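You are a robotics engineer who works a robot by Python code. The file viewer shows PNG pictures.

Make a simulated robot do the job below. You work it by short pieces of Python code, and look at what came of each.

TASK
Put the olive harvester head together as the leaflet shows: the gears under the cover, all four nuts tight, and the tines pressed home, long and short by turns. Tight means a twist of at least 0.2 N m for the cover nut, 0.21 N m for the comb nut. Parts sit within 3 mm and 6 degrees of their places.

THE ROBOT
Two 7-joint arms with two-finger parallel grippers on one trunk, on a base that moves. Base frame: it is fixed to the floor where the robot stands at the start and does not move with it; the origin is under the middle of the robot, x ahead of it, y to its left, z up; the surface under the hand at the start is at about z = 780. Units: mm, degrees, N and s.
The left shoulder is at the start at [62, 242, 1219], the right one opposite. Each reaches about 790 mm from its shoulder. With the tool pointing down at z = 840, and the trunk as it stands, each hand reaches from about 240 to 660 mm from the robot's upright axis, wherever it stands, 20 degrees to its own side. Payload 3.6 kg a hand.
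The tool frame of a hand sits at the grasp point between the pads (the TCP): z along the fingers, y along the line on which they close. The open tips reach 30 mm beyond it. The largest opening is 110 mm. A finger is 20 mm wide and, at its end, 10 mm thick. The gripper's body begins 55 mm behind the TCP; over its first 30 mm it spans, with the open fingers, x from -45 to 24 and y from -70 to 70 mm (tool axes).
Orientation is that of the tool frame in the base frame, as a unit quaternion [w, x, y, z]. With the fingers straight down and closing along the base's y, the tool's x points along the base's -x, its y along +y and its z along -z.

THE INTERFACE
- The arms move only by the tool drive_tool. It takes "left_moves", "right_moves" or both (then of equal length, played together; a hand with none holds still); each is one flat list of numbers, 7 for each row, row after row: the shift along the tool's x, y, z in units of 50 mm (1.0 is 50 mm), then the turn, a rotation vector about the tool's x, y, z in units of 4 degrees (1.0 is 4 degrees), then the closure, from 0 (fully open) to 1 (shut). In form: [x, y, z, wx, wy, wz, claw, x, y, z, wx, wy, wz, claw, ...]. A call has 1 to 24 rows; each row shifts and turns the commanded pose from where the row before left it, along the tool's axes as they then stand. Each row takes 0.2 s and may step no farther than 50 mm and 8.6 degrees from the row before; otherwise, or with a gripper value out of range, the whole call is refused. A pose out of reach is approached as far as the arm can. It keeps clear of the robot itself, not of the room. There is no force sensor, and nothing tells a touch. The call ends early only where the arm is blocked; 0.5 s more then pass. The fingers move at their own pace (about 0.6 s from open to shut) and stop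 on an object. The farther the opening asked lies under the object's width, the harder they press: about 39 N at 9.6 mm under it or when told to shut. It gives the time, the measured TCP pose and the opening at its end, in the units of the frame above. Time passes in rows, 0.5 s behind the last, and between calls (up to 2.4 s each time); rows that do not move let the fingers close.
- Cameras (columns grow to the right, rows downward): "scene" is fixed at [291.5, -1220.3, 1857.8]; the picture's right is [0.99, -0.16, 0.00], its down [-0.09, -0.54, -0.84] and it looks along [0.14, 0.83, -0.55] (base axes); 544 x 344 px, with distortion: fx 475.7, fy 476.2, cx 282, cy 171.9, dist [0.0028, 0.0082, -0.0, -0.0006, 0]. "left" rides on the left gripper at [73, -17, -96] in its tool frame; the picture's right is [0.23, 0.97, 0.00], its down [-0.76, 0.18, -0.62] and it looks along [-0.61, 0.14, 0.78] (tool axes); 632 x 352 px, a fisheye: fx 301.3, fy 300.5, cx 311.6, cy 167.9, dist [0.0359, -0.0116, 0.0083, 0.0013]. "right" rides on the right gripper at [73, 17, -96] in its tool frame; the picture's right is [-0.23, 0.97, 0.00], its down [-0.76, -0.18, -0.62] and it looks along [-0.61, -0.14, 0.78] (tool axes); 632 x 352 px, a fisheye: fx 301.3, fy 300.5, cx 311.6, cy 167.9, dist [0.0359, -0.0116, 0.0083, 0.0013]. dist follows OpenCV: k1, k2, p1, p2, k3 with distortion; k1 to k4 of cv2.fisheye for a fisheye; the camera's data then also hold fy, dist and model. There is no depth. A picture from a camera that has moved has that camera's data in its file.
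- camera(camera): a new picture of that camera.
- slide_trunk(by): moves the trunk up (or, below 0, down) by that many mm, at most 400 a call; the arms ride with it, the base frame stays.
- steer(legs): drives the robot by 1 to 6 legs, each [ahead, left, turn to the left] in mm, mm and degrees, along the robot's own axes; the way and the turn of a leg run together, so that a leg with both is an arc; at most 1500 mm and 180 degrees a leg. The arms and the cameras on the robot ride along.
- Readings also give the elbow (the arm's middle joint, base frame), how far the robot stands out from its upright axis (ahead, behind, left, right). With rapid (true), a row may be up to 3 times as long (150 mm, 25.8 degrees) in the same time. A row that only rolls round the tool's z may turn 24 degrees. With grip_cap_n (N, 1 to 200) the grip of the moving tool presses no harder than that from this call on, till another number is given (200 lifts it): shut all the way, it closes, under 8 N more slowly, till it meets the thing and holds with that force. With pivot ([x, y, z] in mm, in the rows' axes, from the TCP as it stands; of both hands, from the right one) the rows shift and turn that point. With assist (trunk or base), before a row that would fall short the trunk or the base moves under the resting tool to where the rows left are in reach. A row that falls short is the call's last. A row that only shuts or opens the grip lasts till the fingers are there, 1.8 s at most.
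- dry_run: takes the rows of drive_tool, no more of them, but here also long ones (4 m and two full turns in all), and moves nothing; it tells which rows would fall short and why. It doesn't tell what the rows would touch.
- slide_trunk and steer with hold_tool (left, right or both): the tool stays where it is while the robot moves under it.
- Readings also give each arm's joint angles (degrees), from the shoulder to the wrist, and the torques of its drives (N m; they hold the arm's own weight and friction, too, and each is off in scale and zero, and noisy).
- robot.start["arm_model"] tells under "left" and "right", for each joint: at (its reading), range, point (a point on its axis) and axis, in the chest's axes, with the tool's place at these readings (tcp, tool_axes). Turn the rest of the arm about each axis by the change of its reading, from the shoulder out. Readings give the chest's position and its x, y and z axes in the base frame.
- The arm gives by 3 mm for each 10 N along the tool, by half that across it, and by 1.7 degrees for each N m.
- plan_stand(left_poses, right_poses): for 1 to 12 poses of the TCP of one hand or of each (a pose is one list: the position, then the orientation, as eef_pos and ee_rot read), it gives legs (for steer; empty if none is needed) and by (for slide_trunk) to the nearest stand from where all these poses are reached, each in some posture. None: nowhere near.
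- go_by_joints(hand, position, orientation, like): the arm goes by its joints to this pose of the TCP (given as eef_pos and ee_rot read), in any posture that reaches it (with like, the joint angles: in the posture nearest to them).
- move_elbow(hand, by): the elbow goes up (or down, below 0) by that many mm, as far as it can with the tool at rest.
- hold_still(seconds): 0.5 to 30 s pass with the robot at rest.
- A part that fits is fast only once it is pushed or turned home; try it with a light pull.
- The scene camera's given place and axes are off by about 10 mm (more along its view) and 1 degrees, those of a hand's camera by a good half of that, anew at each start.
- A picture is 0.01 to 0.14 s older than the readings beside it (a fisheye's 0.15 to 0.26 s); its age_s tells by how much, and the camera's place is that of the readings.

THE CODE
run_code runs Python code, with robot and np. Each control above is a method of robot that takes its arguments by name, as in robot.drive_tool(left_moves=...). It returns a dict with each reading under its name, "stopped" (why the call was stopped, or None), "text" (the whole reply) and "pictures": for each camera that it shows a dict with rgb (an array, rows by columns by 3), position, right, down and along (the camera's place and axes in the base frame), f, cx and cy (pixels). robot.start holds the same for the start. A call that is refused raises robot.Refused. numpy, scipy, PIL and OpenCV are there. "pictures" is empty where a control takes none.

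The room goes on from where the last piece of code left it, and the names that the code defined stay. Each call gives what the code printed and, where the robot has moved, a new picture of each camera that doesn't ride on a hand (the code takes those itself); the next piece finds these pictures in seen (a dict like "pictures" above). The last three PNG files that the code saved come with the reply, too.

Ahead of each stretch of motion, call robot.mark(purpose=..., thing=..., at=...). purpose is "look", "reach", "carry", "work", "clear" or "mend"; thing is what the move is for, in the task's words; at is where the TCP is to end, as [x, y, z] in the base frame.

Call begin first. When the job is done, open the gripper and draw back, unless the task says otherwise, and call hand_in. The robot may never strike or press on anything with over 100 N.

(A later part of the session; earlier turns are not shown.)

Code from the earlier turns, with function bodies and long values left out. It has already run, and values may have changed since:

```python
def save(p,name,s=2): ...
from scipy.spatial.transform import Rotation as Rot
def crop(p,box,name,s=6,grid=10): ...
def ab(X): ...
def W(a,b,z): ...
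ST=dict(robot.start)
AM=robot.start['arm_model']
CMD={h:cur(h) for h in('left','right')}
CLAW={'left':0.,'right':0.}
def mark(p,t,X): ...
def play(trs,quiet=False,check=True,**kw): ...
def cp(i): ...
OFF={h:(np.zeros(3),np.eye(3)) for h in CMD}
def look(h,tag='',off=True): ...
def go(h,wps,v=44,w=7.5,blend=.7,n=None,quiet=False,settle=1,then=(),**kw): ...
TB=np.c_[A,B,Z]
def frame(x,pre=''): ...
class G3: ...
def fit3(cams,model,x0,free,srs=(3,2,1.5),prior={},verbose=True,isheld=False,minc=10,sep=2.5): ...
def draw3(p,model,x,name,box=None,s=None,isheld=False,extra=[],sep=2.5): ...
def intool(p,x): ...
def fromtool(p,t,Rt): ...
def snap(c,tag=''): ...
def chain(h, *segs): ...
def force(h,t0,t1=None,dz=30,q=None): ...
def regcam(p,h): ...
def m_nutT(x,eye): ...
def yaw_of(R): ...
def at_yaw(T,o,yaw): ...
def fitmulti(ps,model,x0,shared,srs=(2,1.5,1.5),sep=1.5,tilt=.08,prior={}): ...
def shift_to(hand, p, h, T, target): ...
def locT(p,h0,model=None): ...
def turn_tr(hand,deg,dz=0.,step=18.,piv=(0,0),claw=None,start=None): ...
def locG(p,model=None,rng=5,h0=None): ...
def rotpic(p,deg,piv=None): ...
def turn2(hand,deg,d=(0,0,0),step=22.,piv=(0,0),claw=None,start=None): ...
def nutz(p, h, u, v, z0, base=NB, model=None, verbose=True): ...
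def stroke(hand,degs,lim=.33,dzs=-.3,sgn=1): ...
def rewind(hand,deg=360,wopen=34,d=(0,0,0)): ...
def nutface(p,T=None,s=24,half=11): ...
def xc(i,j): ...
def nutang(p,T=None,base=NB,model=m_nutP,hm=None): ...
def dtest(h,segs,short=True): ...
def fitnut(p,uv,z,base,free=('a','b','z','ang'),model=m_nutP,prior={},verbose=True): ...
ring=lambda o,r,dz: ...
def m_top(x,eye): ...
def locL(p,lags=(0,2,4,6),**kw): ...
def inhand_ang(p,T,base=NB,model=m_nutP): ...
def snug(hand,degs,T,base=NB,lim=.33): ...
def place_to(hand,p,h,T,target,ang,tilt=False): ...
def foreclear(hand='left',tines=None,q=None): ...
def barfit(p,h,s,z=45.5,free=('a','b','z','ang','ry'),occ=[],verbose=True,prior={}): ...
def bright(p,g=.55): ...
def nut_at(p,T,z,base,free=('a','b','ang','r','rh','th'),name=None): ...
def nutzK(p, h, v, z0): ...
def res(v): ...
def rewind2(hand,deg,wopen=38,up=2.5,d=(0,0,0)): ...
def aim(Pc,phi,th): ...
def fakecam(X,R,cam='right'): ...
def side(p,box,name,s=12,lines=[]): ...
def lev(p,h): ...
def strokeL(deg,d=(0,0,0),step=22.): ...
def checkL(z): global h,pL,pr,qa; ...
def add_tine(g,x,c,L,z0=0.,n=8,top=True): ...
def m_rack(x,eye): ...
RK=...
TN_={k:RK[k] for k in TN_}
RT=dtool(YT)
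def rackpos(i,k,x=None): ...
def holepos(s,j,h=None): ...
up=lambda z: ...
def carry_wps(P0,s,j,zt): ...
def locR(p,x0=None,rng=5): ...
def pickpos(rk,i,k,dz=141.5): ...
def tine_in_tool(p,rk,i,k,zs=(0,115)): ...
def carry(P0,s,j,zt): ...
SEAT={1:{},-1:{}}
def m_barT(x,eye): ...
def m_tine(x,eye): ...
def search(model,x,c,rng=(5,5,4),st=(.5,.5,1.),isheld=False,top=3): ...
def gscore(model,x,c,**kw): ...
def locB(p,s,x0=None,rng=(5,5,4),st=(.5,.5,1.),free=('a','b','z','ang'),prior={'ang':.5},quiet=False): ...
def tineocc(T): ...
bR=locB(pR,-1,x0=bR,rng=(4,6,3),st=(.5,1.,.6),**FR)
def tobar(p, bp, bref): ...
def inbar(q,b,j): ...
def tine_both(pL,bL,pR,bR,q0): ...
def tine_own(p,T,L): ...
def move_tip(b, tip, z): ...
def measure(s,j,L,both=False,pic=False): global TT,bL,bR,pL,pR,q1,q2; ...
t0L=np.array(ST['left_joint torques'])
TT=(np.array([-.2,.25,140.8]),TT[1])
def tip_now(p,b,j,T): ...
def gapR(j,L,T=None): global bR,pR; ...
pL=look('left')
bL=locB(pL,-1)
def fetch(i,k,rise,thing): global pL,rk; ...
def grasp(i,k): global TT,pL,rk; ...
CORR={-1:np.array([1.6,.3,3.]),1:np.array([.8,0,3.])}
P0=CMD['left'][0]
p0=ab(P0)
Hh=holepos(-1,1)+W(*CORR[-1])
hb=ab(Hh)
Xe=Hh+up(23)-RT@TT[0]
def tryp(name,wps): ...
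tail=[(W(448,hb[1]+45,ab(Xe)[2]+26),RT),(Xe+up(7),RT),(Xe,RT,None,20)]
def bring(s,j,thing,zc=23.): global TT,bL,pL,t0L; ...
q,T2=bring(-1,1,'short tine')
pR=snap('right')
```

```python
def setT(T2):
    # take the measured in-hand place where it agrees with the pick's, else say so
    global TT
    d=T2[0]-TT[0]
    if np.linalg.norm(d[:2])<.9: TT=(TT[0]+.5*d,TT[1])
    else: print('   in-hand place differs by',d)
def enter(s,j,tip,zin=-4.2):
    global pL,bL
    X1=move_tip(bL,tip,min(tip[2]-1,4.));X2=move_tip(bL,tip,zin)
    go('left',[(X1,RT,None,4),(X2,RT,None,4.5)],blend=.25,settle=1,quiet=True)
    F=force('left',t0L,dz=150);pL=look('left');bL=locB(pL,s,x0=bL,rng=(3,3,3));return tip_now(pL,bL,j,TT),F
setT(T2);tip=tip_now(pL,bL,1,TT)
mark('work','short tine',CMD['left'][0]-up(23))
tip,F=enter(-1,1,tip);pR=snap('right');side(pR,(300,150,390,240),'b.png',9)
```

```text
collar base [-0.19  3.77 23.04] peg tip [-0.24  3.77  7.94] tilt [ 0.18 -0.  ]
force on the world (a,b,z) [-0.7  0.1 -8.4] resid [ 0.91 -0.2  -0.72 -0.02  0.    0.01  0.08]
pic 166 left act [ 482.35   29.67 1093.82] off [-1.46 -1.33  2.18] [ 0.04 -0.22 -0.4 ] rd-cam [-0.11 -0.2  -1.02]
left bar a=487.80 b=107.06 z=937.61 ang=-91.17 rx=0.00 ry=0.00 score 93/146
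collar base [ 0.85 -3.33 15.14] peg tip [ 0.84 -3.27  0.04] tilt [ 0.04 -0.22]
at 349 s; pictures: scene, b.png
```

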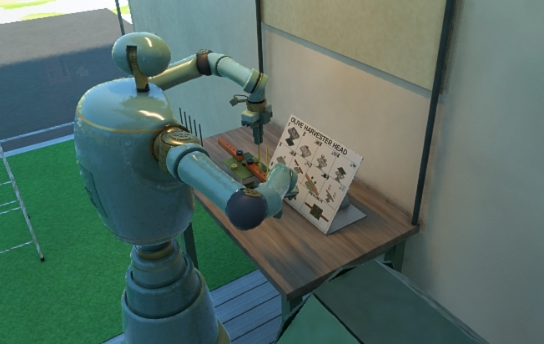

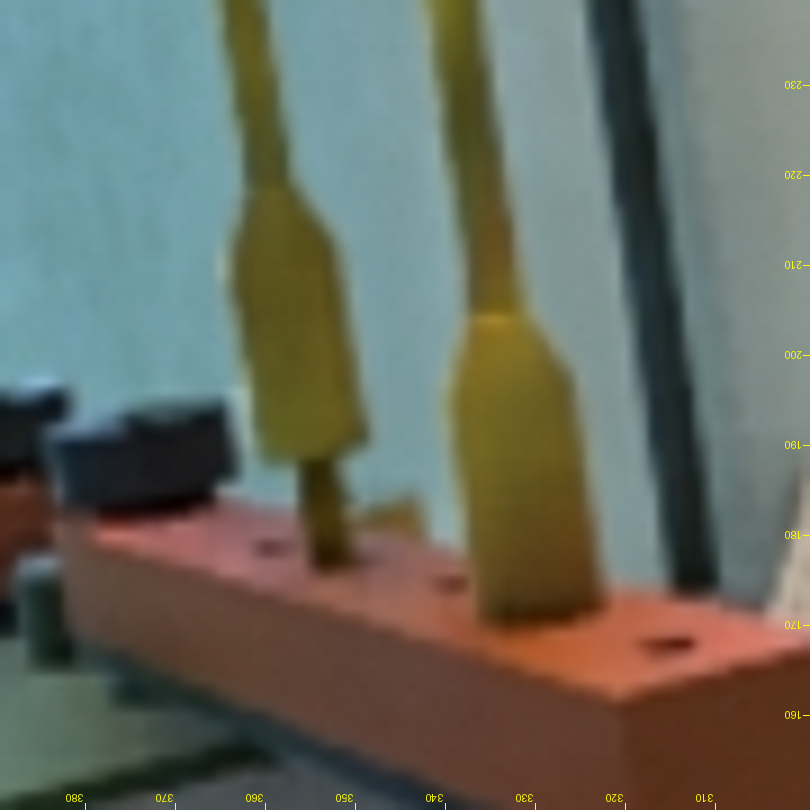

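```python
mark('mend','short tine',CMD['left'][0]+up(5))
Rb=frame(bL)[1];X1=CMD['left'][0]+up(5.2)
go('left',[(X1,RT,None,4),(X1+Rb@np.array([-tip[0],-tip[1],0])*.72,RT,None,3)],blend=.3,settle=1)
force('left',t0L,dz=150);pL=look('left');bL=locB(pL,-1,x0=bL,rng=(3,3,3));tip=tip_now(pL,bL,1,TT);q,T2=tine_own(pL,TT,130)
pR=snap('right');side(pR,(300,150,390,240),'b.png',9)
```

```text
left t 350.8 ab [ 484.67   31.66 1094.8 ] yaw -70.4 err [-1.52  0.11 -2.04] [ 0.08  0.08 -0.4 ] w 4.2 
   q [107.9, 1.5, -90.7, 89.6, 136.3, -109.3, 53.4] tq [13.73, 1.46, 6.75, -1.22, -0.04, -0.08, -0.13] elb [ 446.32  320.8  1281.6 ] chest z 1223.7
   roll room [[260.0, -150.0]]
force on the world (a,b,z) [-0.   0.  -0.6] resid [ 0.49  0.14 -0.45 -0.08  0.    0.01  0.05]
pic 168 left act [ 485.34   32.62 1094.61] off [-0.84  1.07 -2.23] [ 0.12  0.08 -0.39] rd-cam [-0.67 -0.96  0.19]
left bar a=489.00 b=108.56 z=936.20 ang=-91.09 rx=0.00 ry=0.00 score 93/151
collar base [-0.83 -2.41 17.33] peg tip [-0.86 -2.43  2.23] tilt [0.12 0.08]
tine in tool [  0.24   0.35 141.07] lean [-0.01 -0.04] score 22/35
at 351 s; pictures: scene, b.png
```

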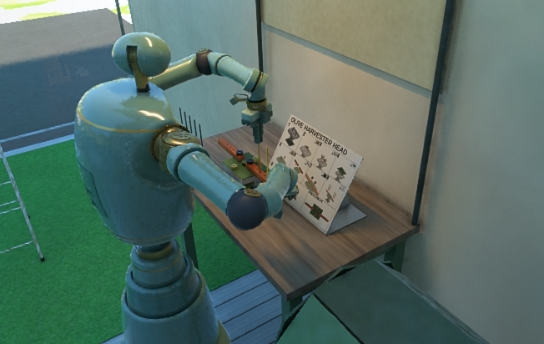

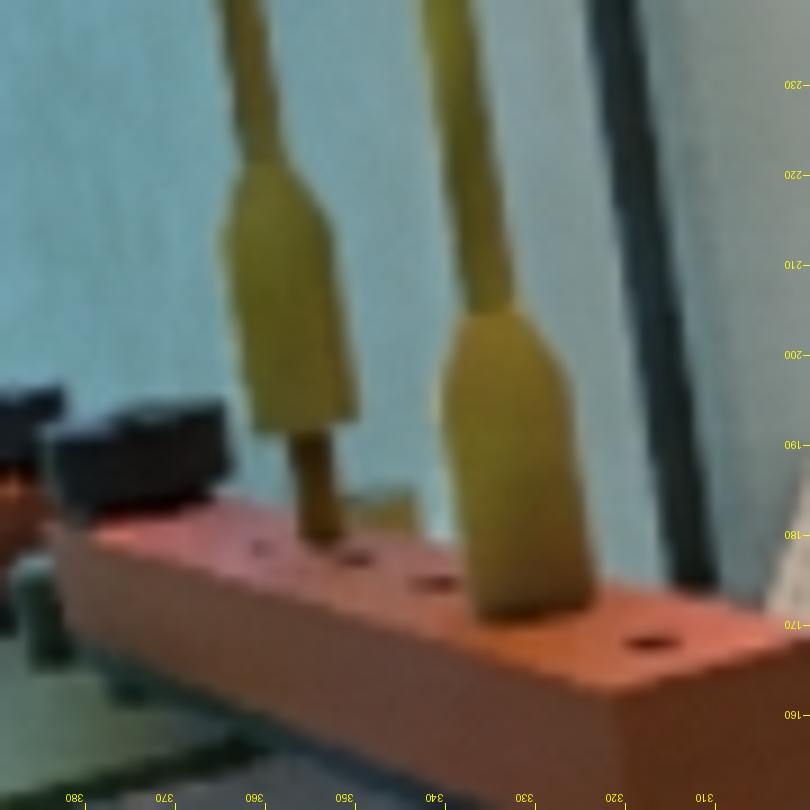

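```python
def hover(s,j,tip,z=1.6,gain=.9):
    global pL,bL
    X1=move_tip(bL,tip*[gain,gain,1],z)
    go('left',[(X1,RT)],n=2 if abs(tip[2]-z)<4 else 3,settle=1,quiet=True)
    pL=look('left');bL=locB(pL,s,x0=bL,rng=(3,3,3));return tip_now(pL,bL,j,TT)
tip=hover(-1,1,tip,gain=.85)
pR=snap('right');side(pR,(300,150,390,240),'b.png',9)
```

```text
pic 170 left act [ 485.61   28.76 1094.06] off [-2.63 -2.03 -2.15] [ 0.17  0.07 -0.29] rd-cam [-0.44  0.15 -0.06]
left bar a=488.74 b=106.20 z=936.88 ang=-90.98 rx=0.00 ry=0.00 score 95/147
collar base [ 0.55 -1.97 16.1 ] peg tip [ 0.5  -1.99  1.  ] tilt [0.17 0.07]
at 352 s; pictures: scene, b.png
```

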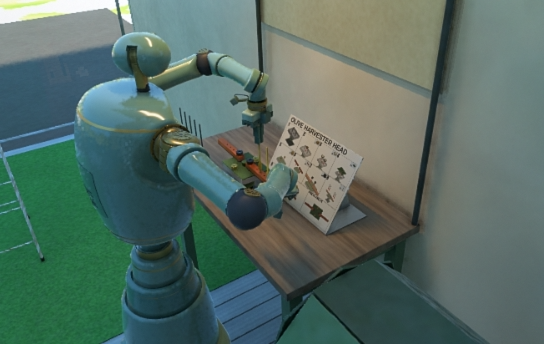

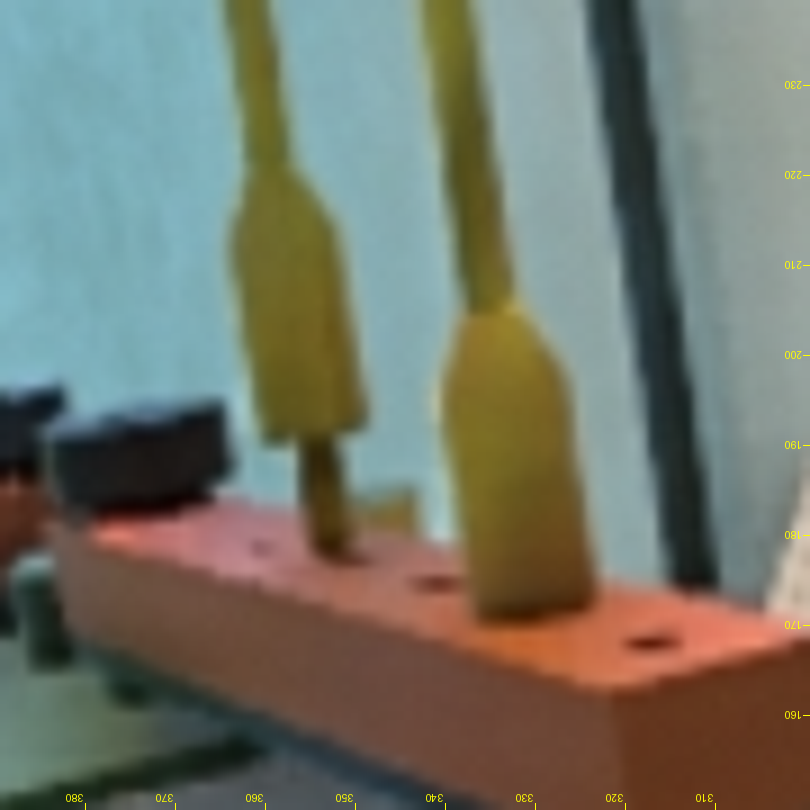

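```python
def lean(tip,b,dz=0.,gain=1.):
    # turn about the wrist centre so that the peg's tip shifts over the hole
    X,R=CMD['left'];Wc=X-190*R[:,2];d=frame(b)[1]@np.array([-tip[0],-tip[1],0.])*gain;Lw=190+TT[0][2]+TN_['lp']
    Q=Rot.from_rotvec(np.cross(R[:,2],d)/Lw).as_matrix();return Wc+Q@(X-Wc)+up(dz),Q@R
X1,R1=lean(tip,bL,dz=.3)
go('left',[(X1,R1)],n=2,settle=1)
pL=look('left');bL=locB(pL,-1,x0=bL,rng=(3,3,3));tip=tip_now(pL,bL,1,TT)
pR=snap('right');side(pR,(300,150,390,240),'b.png',9)
```

```text
left t 352.3 ab [ 487.08   30.67 1093.5 ] yaw -70.4 err [-2.26 -0.37 -3.01] [ 0.01  0.41 -0.4 ] w 4.2 
   q [107.6, 1.2, -90.7, 88.8, 136.1, -109.3, 53.0] tq [13.97, 1.22, 6.98, -1.24, 0.02, -0.13, -0.14] elb [ 452.27  316.99 1279.  ] chest z 1223.7
   roll room [[260.0, -150.0]]
pic 172 left act [ 486.85   30.06 1093.15] off [-2.48 -0.98 -3.36] [ 0.14  0.34 -0.38] rd-cam [0.22 0.61 0.35]
left bar a=488.85 b=107.27 z=936.58 ang=-91.13 rx=0.00 ry=0.00 score 93/148
collar base [ 0.18 -0.52 15.5 ] peg tip [ 0.12 -0.52  0.4 ] tilt [0.22 0.02]
at 352 s; pictures: scene, b.png
```

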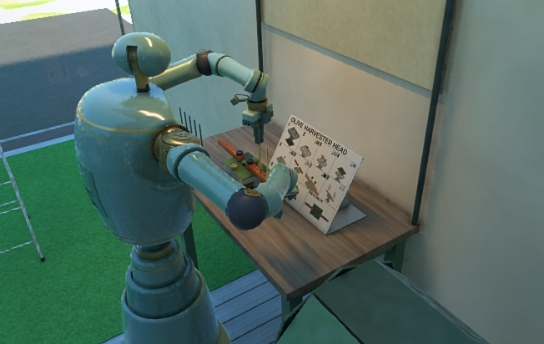

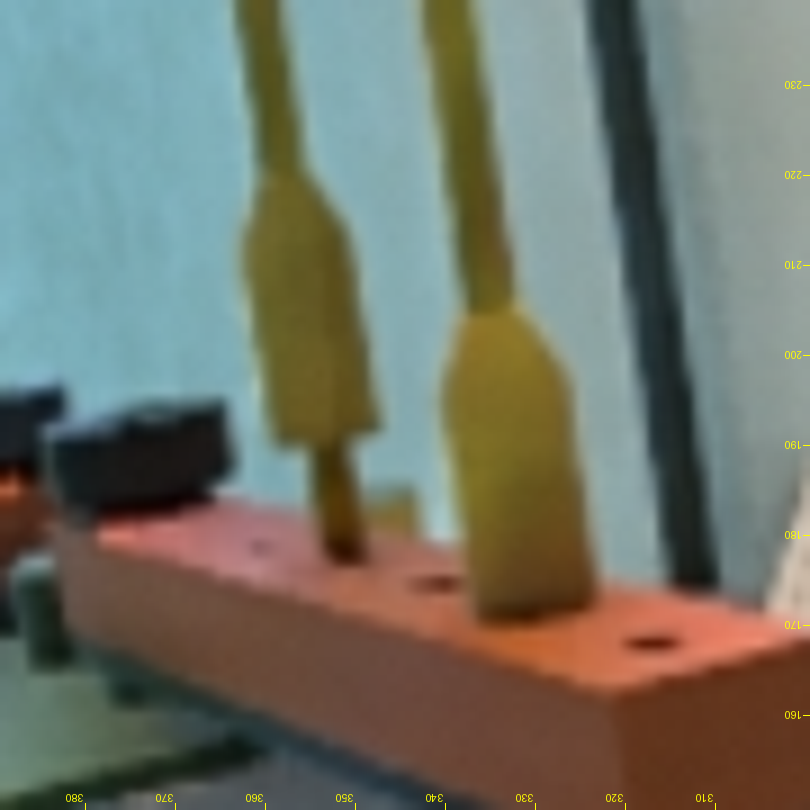

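```python
def dip(s,j,dz=5.5):
    global pL,bL
    go('left',[(CMD['left'][0]-up(dz),CMD['left'][1])],n=2,settle=1,quiet=True)
    F=force('left',t0L,dz=150);pL=look('left');bL=locB(pL,s,x0=bL,rng=(3,3,3));return tip_now(pL,bL,j,TT),F
mark('work','short tine',CMD['left'][0]-up(15.5))
tip,F=dip(-1,1);pR=snap('right');side(pR,(300,150,390,240),'b.png',9)
```

```text
force on the world (a,b,z) [ 0.3 -0.1 -1.1] resid [ 0.78 -1.26 -0.61 -0.45  0.01 -0.01 -0.01]
pic 174 left act [ 486.66   31.14 1090.58] off [-2.67  0.1  -0.43] [ 0.    0.23 -0.36] rd-cam [ 0.23 -0.38 -1.18]
left bar a=488.53 b=107.44 z=937.75 ang=-91.05 rx=0.00 ry=0.00 score 99/148
collar base [-0.41 -0.21 11.74] peg tip [-0.43 -0.18 -3.36] tilt [ 0.08 -0.1 ]
at 353 s; pictures: scene, b.png
```

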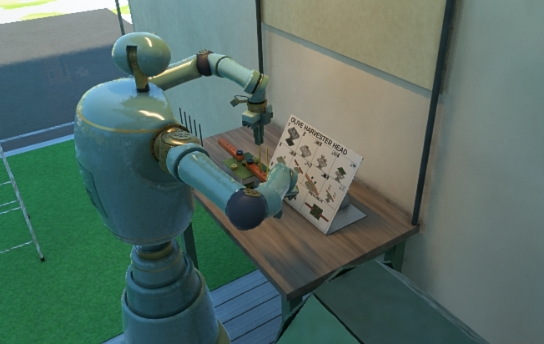

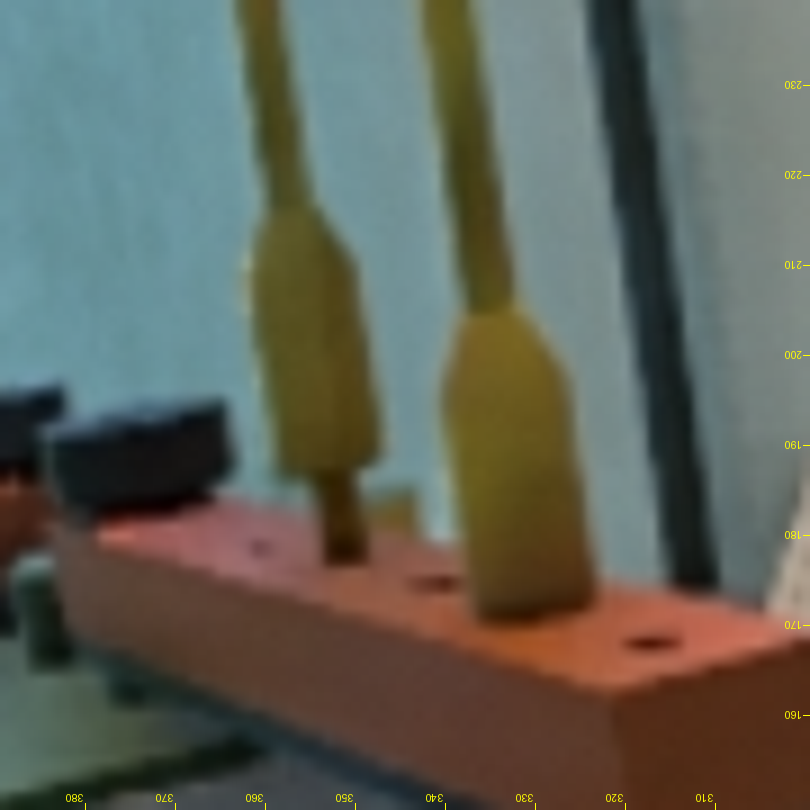

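```python
def press(s,j,tip,over=8.4):
    global pL,bL
    c=tip[2]+TN_['lp'];X,R=CMD['left'];X1=X-up(c+over)
    go('left',[(X1,R,None,6.5)],settle=1,quiet=True)
    F=force('left',t0L,dz=150);pL=look('left');bL=locB(pL,s,x0=bL,rng=(3,3,4));t=tip_now(pL,bL,j,TT);return t,F
def pull(s,j,F,extra=2.6):
    global pL,bL
    X,R=CMD['left'];go('left',[(X+up(-F[2]*.45+extra),R)],n=3,settle=1,quiet=True)
    F=force('left',t0L,dz=150);pL=look('left');bL=locB(pL,s,x0=bL,rng=(3,3,4));t=tip_now(pL,bL,j,TT);return t,F
tip,F=press(-1,1,tip);gapR(1,130)
if tip[2]<-13.6 and F[2]<-15:
    tip,F=pull(-1,1,F);gapR(1,130)
side(pR,(300,150,390,240),'b.png',9)
```

```text
force on the world (a,b,z) [  0.5   0.7 -17.3] resid [ 0.94 -1.26 -0.69 -0.24  0.01 -0.    0.02]
pic 176 left act [ 487.05   30.93 1077.43] off [-2.28 -0.11  6.56] [-0.31 -0.06 -0.39] rd-cam [ 0.19  0.11 -0.03]
left bar a=489.33 b=106.26 z=936.13 ang=-91.08 rx=0.00 ry=0.00 score 93/149
collar base [-0.59  0.1   0.22] peg tip [ -0.53   0.2  -14.88] tilt [-0.23 -0.39]
right bar a=492.95 b=112.05 z=936.40 ang=-91.80 rx=0.29 ry=-0.28 score 101/191
   side view, score 29/44 collar base [ 0.05 -1.29  0.97] peg tip [ -0.    -1.31 -14.13] tilt [0.18 0.09]
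force on the world (a,b,z) [0.8 0.  0.5] resid [ 0.27 -1.24 -0.16 -0.31  0.   -0.02 -0.01]
pic 178 left act [ 486.69   30.58 1078.33] off [-2.64 -0.46 -2.93] [ 0.02  0.3  -0.42] rd-cam [ 0.6  -0.88 -1.13]
left bar a=487.96 b=106.82 z=937.15 ang=-91.03 rx=0.00 ry=0.00 score 98/149
collar base [-0.49  0.18  0.11] peg tip [ -0.52   0.19 -14.99] tilt [ 0.09 -0.03]
right bar a=493.94 b=112.24 z=936.10 ang=-91.69 rx=0.18 ry=-0.33 score 104/191
   side view, score 31/44 collar base [ 0.03 -0.87  0.85] peg tip [ -0.02  -0.89 -14.25] tilt [0.21 0.07]
at 355 s; pictures: scene, b.png
```

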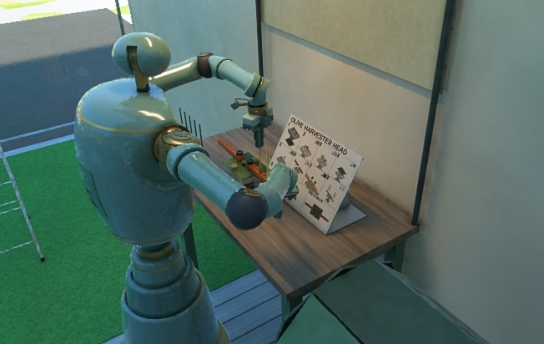

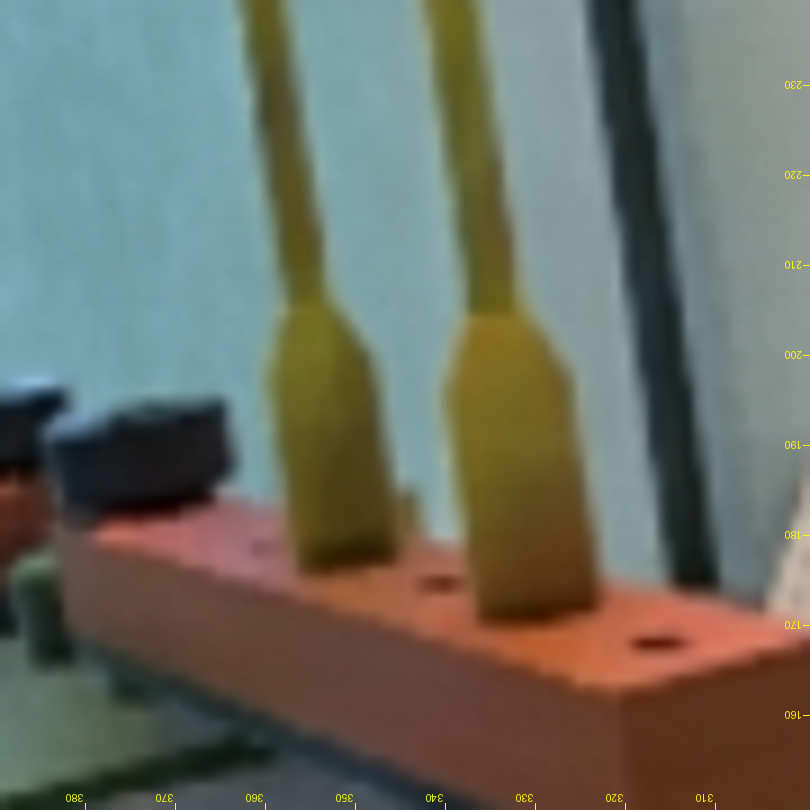

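```python
def m_barG(x,eye):
    g=m_barT({**x,'tines':{}},eye);g.E=g.E[:-5]
    for k in range(5):
        c_=np.array([x['d0']+k*x['dp'],0])
        if k in x['tines']:
            z0=x.get('g%d'%k,0.);add_tine(g,TN_,c_,min(x['tines'][k],75),z0=z0,n=5,top=False)
        else: g.ring([*c_,0],x['rh'],12)
    return g
def gaps(p,b,tines,name=None,box=None):
    x={**b,'tines':tines,**{'g%d'%k:.3 for k in tines}}
    x=fit3([cp(p)],m_barG,x,['a','b','z','ang','rx','ry']+['g%d'%k for k in tines],srs=(2,1.5),sep=1.,prior={'ang':.5,'rx':.4,'ry':.4})
    if name:draw3(cp(p),m_barG,x,name,box=box,s=9,sep=1.)
    return x
for i in range(3): x=gaps(snap('right'),bR,{1:130,3:130})
x=gaps(pR,bR,{1:130,3:130},'a.png',(290,135,390,235))
```

```text
a=492.16(0.33) b=113.52(0.88) z=937.16(0.21) ang=-90.76(0.13) rx=-0.05(0.15) ry=0.22(0.10) g1=0.36(0.17) g3=0.23(0.16) n 156 mad 0.12
a=492.15(0.32) b=113.48(0.87) z=937.17(0.21) ang=-90.77(0.13) rx=-0.07(0.16) ry=0.22(0.10) g1=0.37(0.18) g3=0.23(0.16) n 158 mad 0.12
a=492.16(0.33) b=113.47(0.86) z=937.12(0.21) ang=-90.77(0.13) rx=-0.08(0.16) ry=0.20(0.10) g1=0.39(0.18) g3=0.23(0.16) n 157 mad 0.13
a=492.17(0.32) b=113.54(0.87) z=937.15(0.21) ang=-90.76(0.13) rx=-0.07(0.16) ry=0.22(0.09) g1=0.37(0.18) g3=0.22(0.16) n 158 mad 0.12
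at 355 s; pictures: a.png
```

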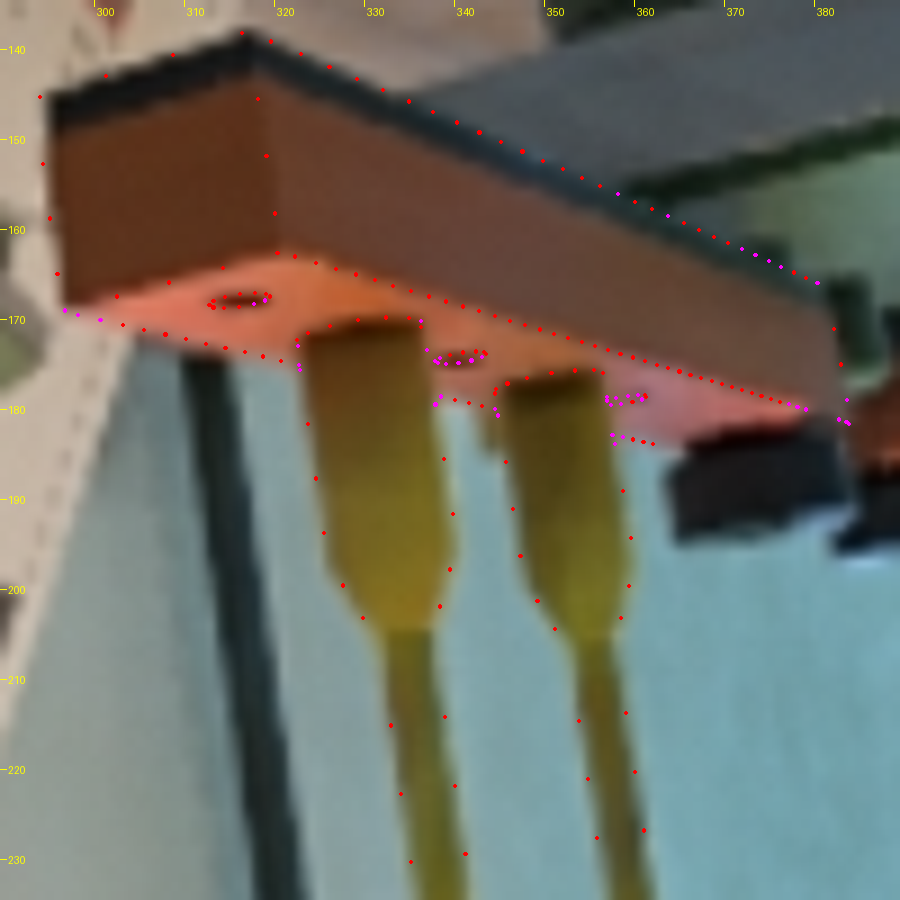

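```python
X,R=CMD['left'];go('left',[(X+up(3.2),R)],n=2,settle=0,quiet=True);F=force('left',t0L,dz=150)
pR=snap('right');x=gaps(pR,x,{1:130,3:130})
if F[2]>3 and x['g1']<.9:
    SEAT[-1][1]=TN_['Ls'];fetch(0,3,56,'short tine');save(pL,'a.png',2)
```

```text
force on the world (a,b,z) [ 1.1 -0.1 10.5] resid [ 0.29 -0.85 -0.13  0.05 -0.   -0.01  0.04]
a=491.89(0.35) b=113.41(0.87) z=937.09(0.22) ang=-90.78(0.13) rx=-0.11(0.16) ry=-0.03(0.09) g1=0.39(0.18) g3=0.14(0.16) n 155 mad 0.14
least finger clearance 13
left t 360.6 ab [384.01 571.84 946.6 ] yaw -70.3 err [ 2.56 -0.66 -1.  ] [ 0.08 -0.08 -0.3 ] w 21.9 
   q [96.7, 100.8, -105.9, 122.2, 108.3, -91.2, -20.3] tq [3.8, -0.62, 6.15, 0.57, -0.03, -0.06, -0.19] elb [ 116.98  652.88 1208.5 ] chest z 1219.1
   roll room [[150.0, -190.0]]
pic 184 left act [383.14 572.18 946.89] off [ 1.68 -0.32 -0.71] [ 0.03  0.11 -0.33] rd-cam [ 0.87 -0.34 -0.29]
rack a=381.84 b=421.93 z=801.17 ang=-0.27 rx=-0.08 ry=0.03 inl 149 209
collar base in tool [ -0.2   -0.4  145.95] rod at the pads [ 0.06 -0.48 30.95]
at 361 s; pictures: scene, a.png
```

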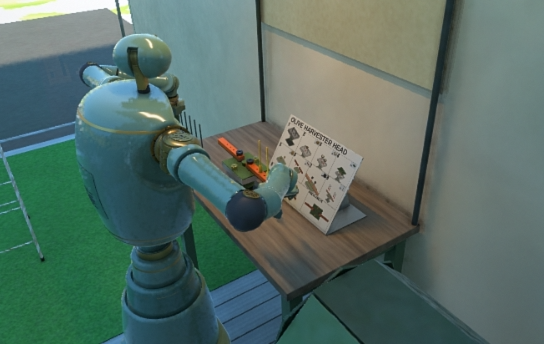

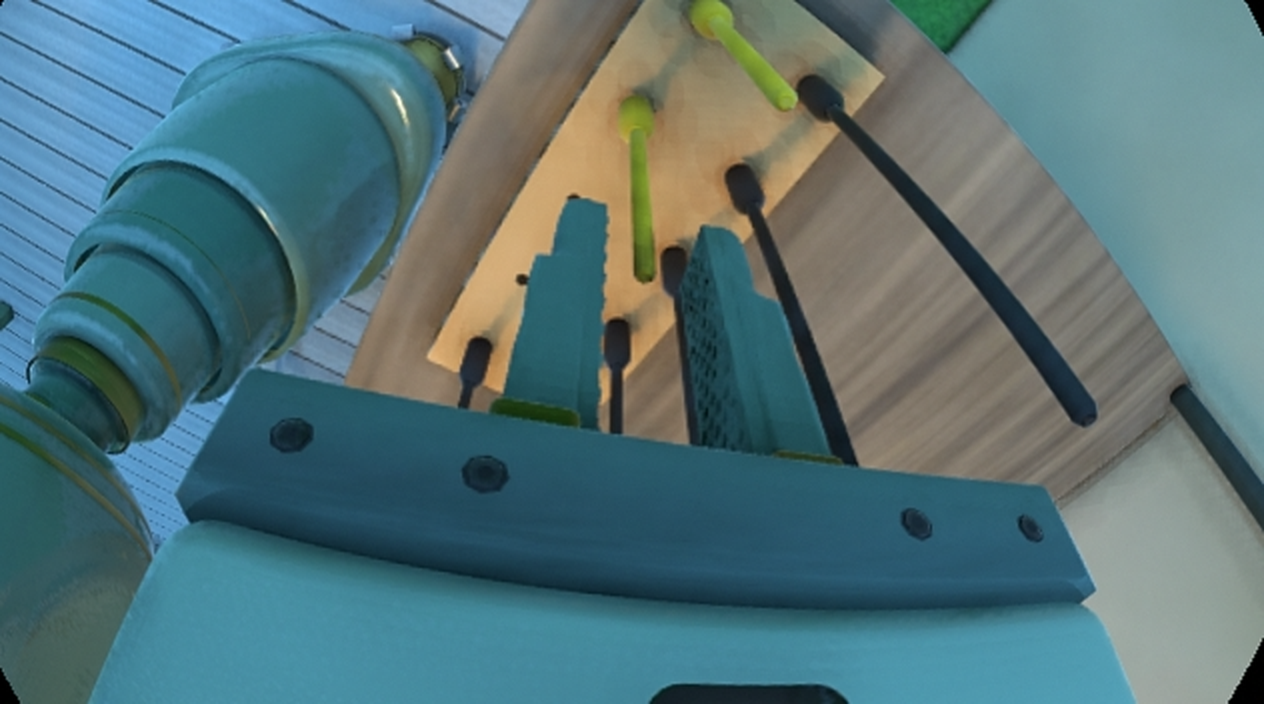

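```python
import inspect
print(ab(CMD['left'][0]),CLAW,ST['left_joint angles'])
```

```text
[381.46 572.5  947.6 ] {'left': 0.8, 'right': 0.0} [96.7, 100.8, -105.9, 122.2, 108.3, -91.2, -20.3]
at 361 s; pictures: none, as the robot has not moved
```

```python
grasp(0,3)
print('TT',TT[0],ST['left_gripper opening'] if 'left_gripper opening' in ST else [ (k,ST[k]) for k in ST if 'open' in k])
q,T2=bring(1,1,'short tine')
setT(T2);tip=tip_now(pL,bL,1,TT)
save(pL,'a.png',2)
```

```text
left t 361.8 ab [381.86 573.37 942.  ] yaw -69.8 err [ 1.54  1.33 -1.15] [ 0.11  0.19 -0.12] w 4.1 
   q [96.3, 100.8, -106.4, 122.0, 107.4, -90.1, -20.2] tq [3.26, -0.67, 6.14, 0.51, -0.03, -0.11, -0.18] elb [ 115.49  658.06 1208.1 ] chest z 1219.2
   roll room [[150.0, -190.0]]
pic 185 left act [382.78 573.35 942.38] off [ 2.46  1.31 -0.77] [ 0.08  0.21 -0.14] rd-cam [-0.92  0.02 -0.38]
rack a=382.75 b=422.82 z=800.80 ang=-0.20 rx=-0.05 ry=0.07 inl 124 174
collar base in tool [ -0.86   0.45 141.72] rod at the pads [-0.66  0.47 26.72]
TT [ -0.86   0.45 141.32] []
path (216, 448, 16, 34, 'ok') rows 17
left t 366.6 ab [ 490.39  262.69 1102.  ] yaw -70.3 err [ 1.73 -1.46 -2.02] [-0.01 -0.16 -0.3 ] w 3.9 
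   q [-44.0, 142.4, 58.0, 117.5, 139.8, -85.6, 22.4] tq [11.74, 0.73, 5.98, -2.37, -0.06, -0.07, -0.2] elb [ 362.24  510.55 1369.  ] chest z 1217.6
   roll room [[210.0, -150.0]]
pic 186 left act [ 489.41  262.28 1102.85] off [ 0.75 -1.88 -1.18] [-0.12 -0.02 -0.32] rd-cam [ 0.98  0.41 -0.85]
left bar a=488.79 b=185.56 z=938.82 ang=89.09 rx=0.00 ry=0.00 score 64/110
tine in tool [  1.81  -0.32 141.31] lean [0.01 0.02] score 23/36
   in-hand place differs by [ 2.67 -0.77 -0.01]
collar base [-0.24 -0.18 22.7 ] peg tip [-0.27 -0.19  7.6 ] tilt [0.12 0.02]
at 367 s; pictures: scene, a.png
```

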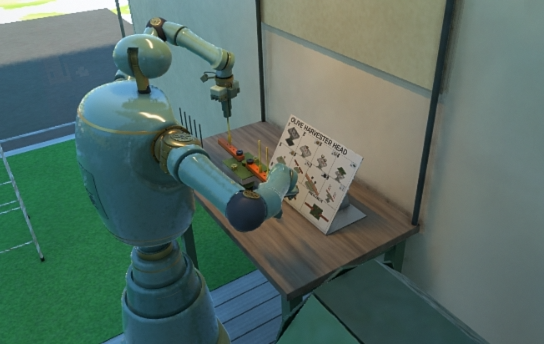

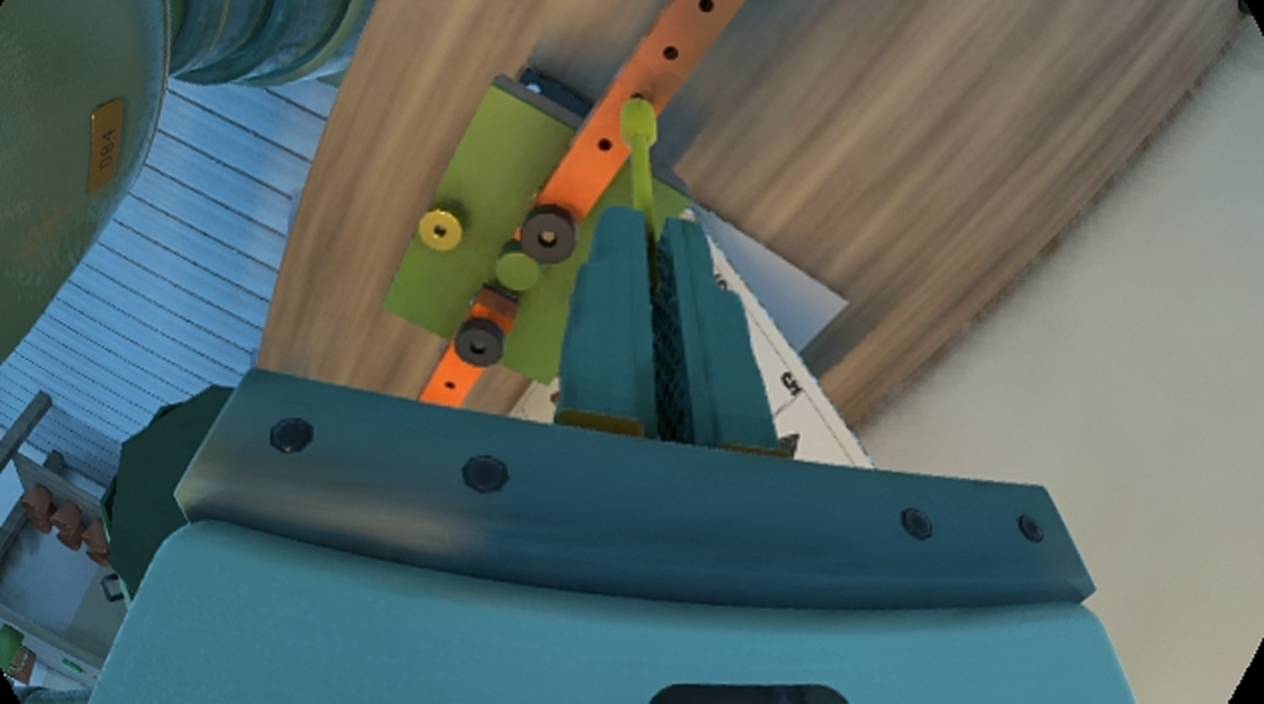

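```python
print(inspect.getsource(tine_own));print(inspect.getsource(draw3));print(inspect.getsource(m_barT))
c=cp(pL);q0={**TN_,**fromtool(c,*TT)}
box=(285,10,355,110)
crop(pL,box,'a.png',s=9,grid=0)
draw3(c,m_barT,bL,'b.png',box=box,s=9,sep=1.)
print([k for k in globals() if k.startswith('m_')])
```

```text
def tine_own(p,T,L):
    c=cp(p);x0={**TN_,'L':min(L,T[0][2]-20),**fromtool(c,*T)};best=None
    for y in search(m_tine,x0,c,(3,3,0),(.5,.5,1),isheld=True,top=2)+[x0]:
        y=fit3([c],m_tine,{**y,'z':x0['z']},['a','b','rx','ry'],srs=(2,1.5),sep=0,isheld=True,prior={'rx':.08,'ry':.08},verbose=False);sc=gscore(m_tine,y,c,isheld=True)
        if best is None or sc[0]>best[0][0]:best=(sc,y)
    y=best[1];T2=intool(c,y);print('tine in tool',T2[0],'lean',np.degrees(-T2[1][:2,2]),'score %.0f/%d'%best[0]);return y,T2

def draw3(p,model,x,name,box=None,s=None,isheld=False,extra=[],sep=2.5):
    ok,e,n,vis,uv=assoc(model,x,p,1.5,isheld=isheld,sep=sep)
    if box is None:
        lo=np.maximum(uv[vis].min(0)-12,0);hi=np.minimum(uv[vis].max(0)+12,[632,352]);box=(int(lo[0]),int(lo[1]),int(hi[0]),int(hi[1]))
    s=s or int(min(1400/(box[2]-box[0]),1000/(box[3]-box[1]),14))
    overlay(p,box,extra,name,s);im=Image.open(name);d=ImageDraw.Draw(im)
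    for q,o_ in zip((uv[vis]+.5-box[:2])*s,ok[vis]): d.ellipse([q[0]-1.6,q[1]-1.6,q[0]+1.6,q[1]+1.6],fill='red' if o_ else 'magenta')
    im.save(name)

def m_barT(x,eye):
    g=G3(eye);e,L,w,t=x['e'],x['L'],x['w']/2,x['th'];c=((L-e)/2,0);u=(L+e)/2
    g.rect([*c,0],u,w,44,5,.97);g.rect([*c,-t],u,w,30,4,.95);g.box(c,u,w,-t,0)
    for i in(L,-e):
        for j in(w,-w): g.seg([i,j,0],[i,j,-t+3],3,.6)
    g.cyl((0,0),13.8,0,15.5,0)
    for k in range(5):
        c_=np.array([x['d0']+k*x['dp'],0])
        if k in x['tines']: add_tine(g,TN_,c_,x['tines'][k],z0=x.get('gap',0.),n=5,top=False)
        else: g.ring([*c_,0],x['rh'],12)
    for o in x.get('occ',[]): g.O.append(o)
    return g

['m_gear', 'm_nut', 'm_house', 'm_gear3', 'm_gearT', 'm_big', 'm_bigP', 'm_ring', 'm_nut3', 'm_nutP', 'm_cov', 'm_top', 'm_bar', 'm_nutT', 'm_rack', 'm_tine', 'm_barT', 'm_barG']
at 367 s; pictures: a.png, b.png
```

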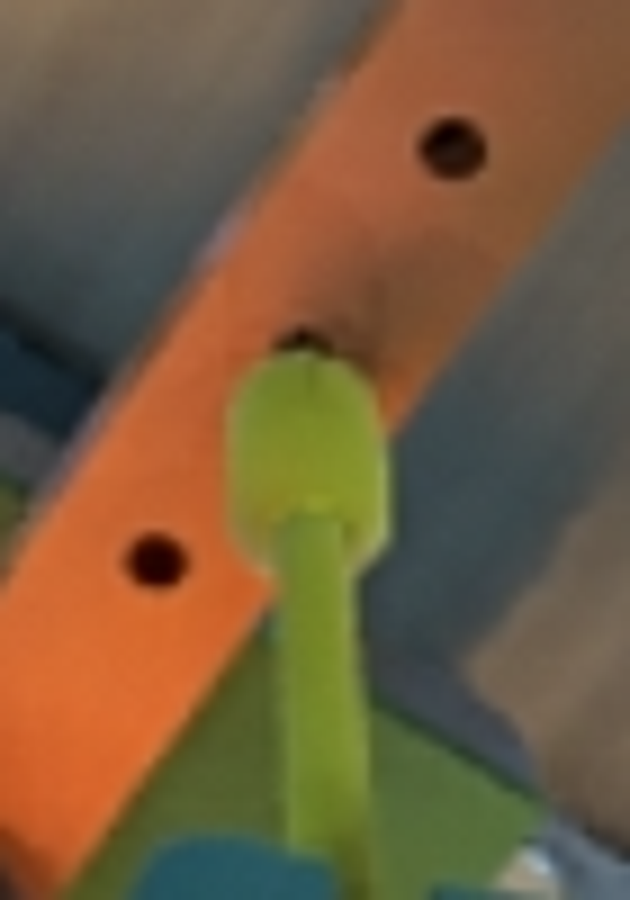

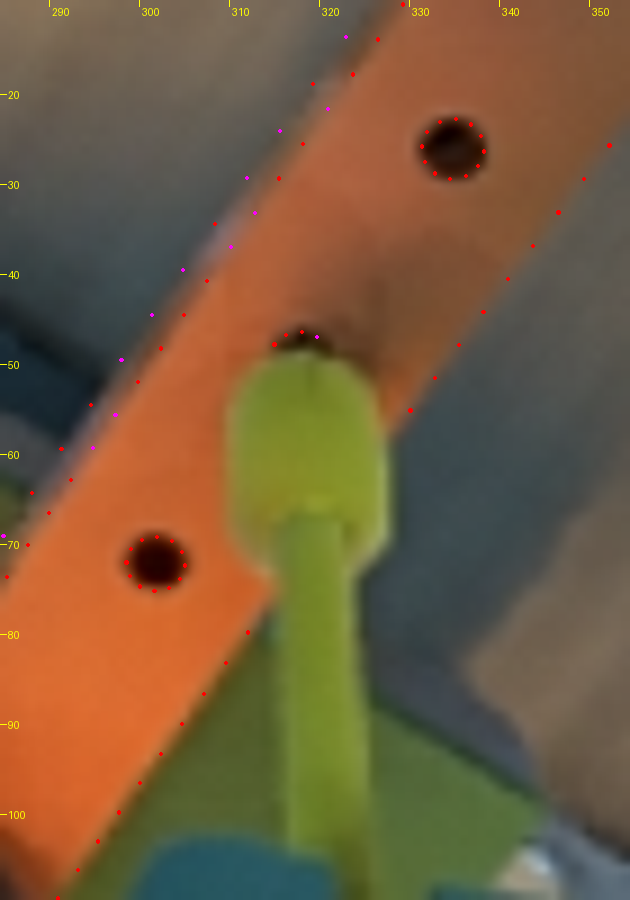

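```python
draw3(c,m_tine,{**q0,'L':120},'a.png',box=box,s=9,isheld=True,sep=0)
y=fit3([c],m_tine,{**q0,'L':120},['a','b'],srs=(1.5,1.2),sep=0,isheld=True)
print(intool(c,y)[0],TT[0])
```

```text
a=489.69(0.11) b=261.97(0.13) n 30 mad 0.15
[ -0.09   0.22 141.32] [ -0.86   0.45 141.32]
at 367 s; pictures: a.png
```

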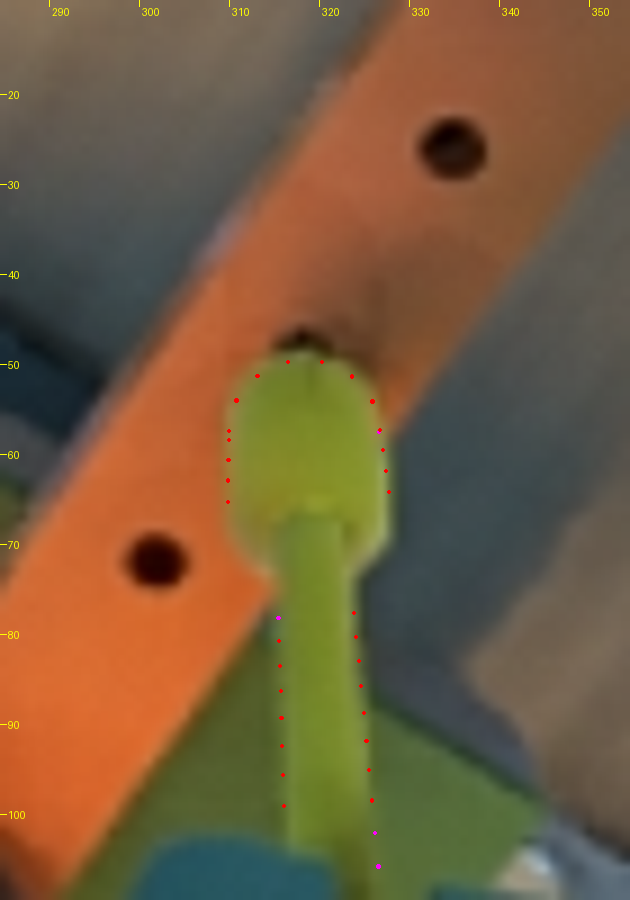

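```python
setT(intool(c,y));tip=tip_now(pL,bL,1,TT)
tip=hover(1,1,tip,z=1.6,gain=.85)
crop(pL,box,'a.png',s=9,grid=0)
```

```text
collar base [ 0.08  0.06 22.71] peg tip [0.05 0.05 7.61] tilt [0.12 0.02]
pic 187 left act [ 488.91  264.64 1096.25] off [ 0.21  0.53 -1.77] [ 0.06 -0.15 -0.34] rd-cam [-1.69 -0.95 -0.15]
left bar a=488.86 b=188.12 z=936.26 ang=89.03 rx=0.00 ry=0.00 score 71/110
collar base [ 0.34  0.39 18.67] peg tip [0.35 0.35 3.57] tilt [-0.06  0.15]
at 368 s; pictures: scene, a.png
```

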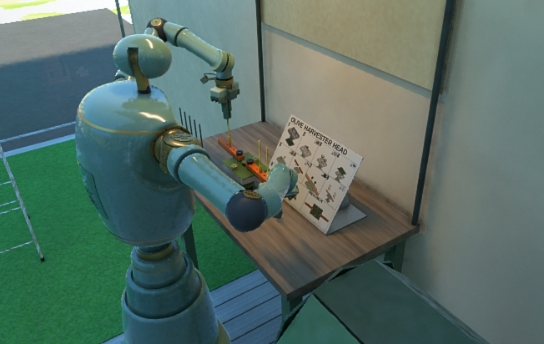

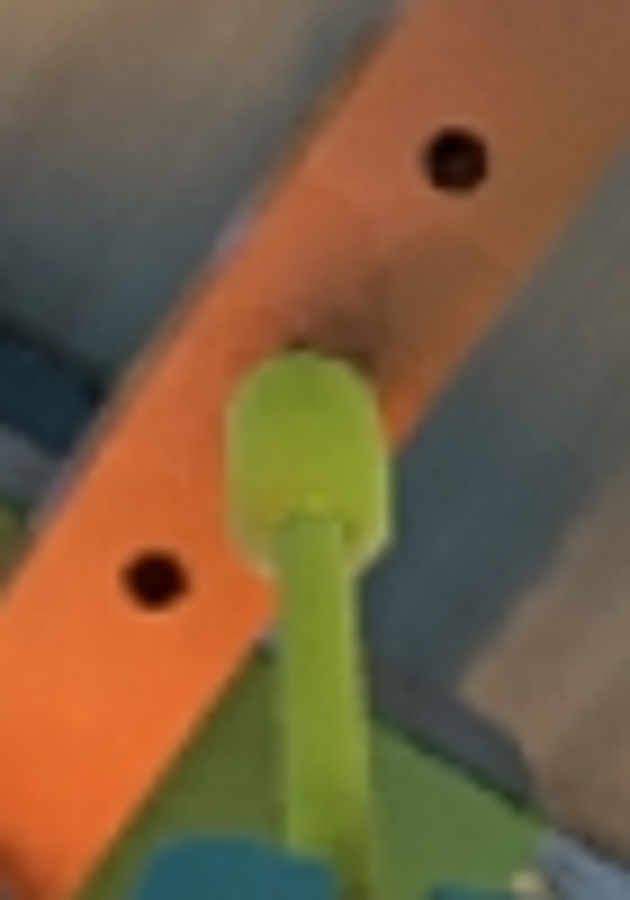

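```python
mark('work','short tine',holepos(1,1)-RT@TT[0])
X1,R1=lean(tip,bL,-7.3,gain=.8)
go('left',[(X1,R1)],n=3,settle=1,quiet=True)
F=force('left',t0L,dz=150);pL=look('left');bL=locB(pL,1,x0=bL,rng=(3,3,3));tip=tip_now(pL,bL,1,TT)
crop(pL,box,'a.png',s=9,grid=0)
```

```text
force on the world (a,b,z) [-1.  -0.1 -0.6] resid [ 0.05  1.   -0.31 -0.49  0.02 -0.    0.05]
pic 188 left act [ 487.29  261.91 1089.71] off [-1.57 -2.04 -1.  ] [ 0.22 -0.23 -0.27] rd-cam [1.78 1.49 0.69]
left bar a=487.15 b=186.25 z=936.44 ang=89.05 rx=0.00 ry=0.00 score 70/110
collar base [-0.24 -0.05 11.96] peg tip [-0.2  -0.12 -3.14] tilt [-0.17  0.27]
at 368 s; pictures: scene, a.png
```

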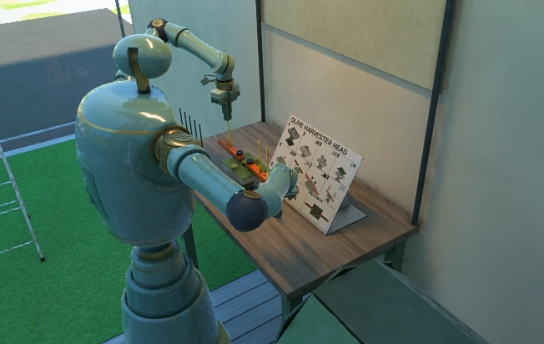

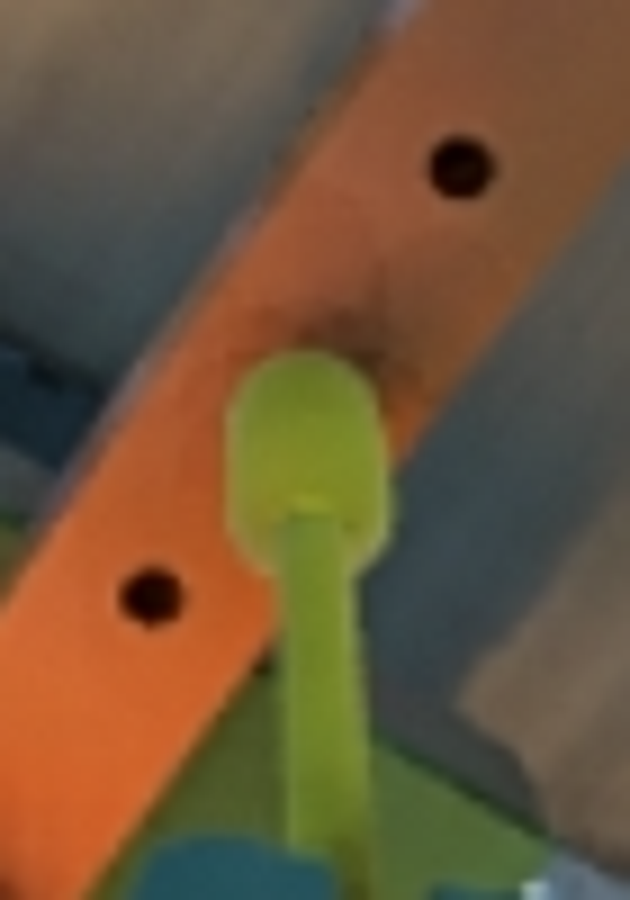

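```python
tip,F=press(1,1,tip,over=9.5)
crop(pL,box,'a.png',s=9,grid=0)
```

```text
force on the world (a,b,z) [ -0.2  -0.7 -24.6] resid [ 0.52  0.79 -0.81 -0.54  0.02  0.01  0.03]
pic 189 left act [ 487.76  262.31 1078.18] off [-1.1  -1.64  8.93] [ 0.25 -0.51 -0.35] rd-cam [ 0.75 -0.63  0.32]
left bar a=488.09 b=186.95 z=936.74 ang=89.04 rx=0.00 ry=0.00 score 72/111
collar base [-0.45 -0.25  0.14] peg tip [ -0.4   -0.39 -14.96] tilt [-0.21  0.56]
at 370 s; pictures: scene, a.png
```

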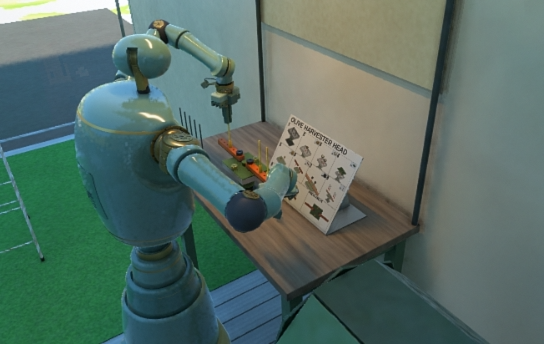

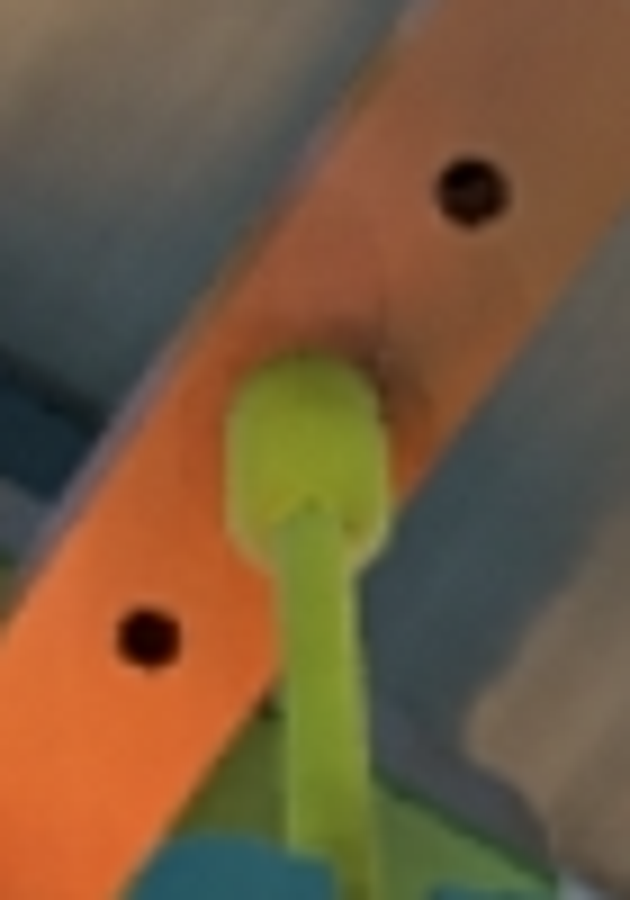

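```python
tip,F=pull(1,1,F,extra=2.5)
```

```text
force on the world (a,b,z) [-0.5  1.   7.9] resid [-0.28  0.01  0.4   0.16 -0.01 -0.01 -0.01]
pic 190 left act [ 489.76  261.82 1079.12] off [ 0.9  -2.14 -3.71] [-0.17 -0.19 -0.31] rd-cam [-0.47  3.03  0.18]
left bar a=489.40 b=185.39 z=937.39 ang=89.08 rx=0.00 ry=0.00 score 70/110
collar base [-0.43 -0.19  0.43] peg tip [ -0.49  -0.26 -14.67] tilt [0.22 0.24]
at 371 s; pictures: scene
```

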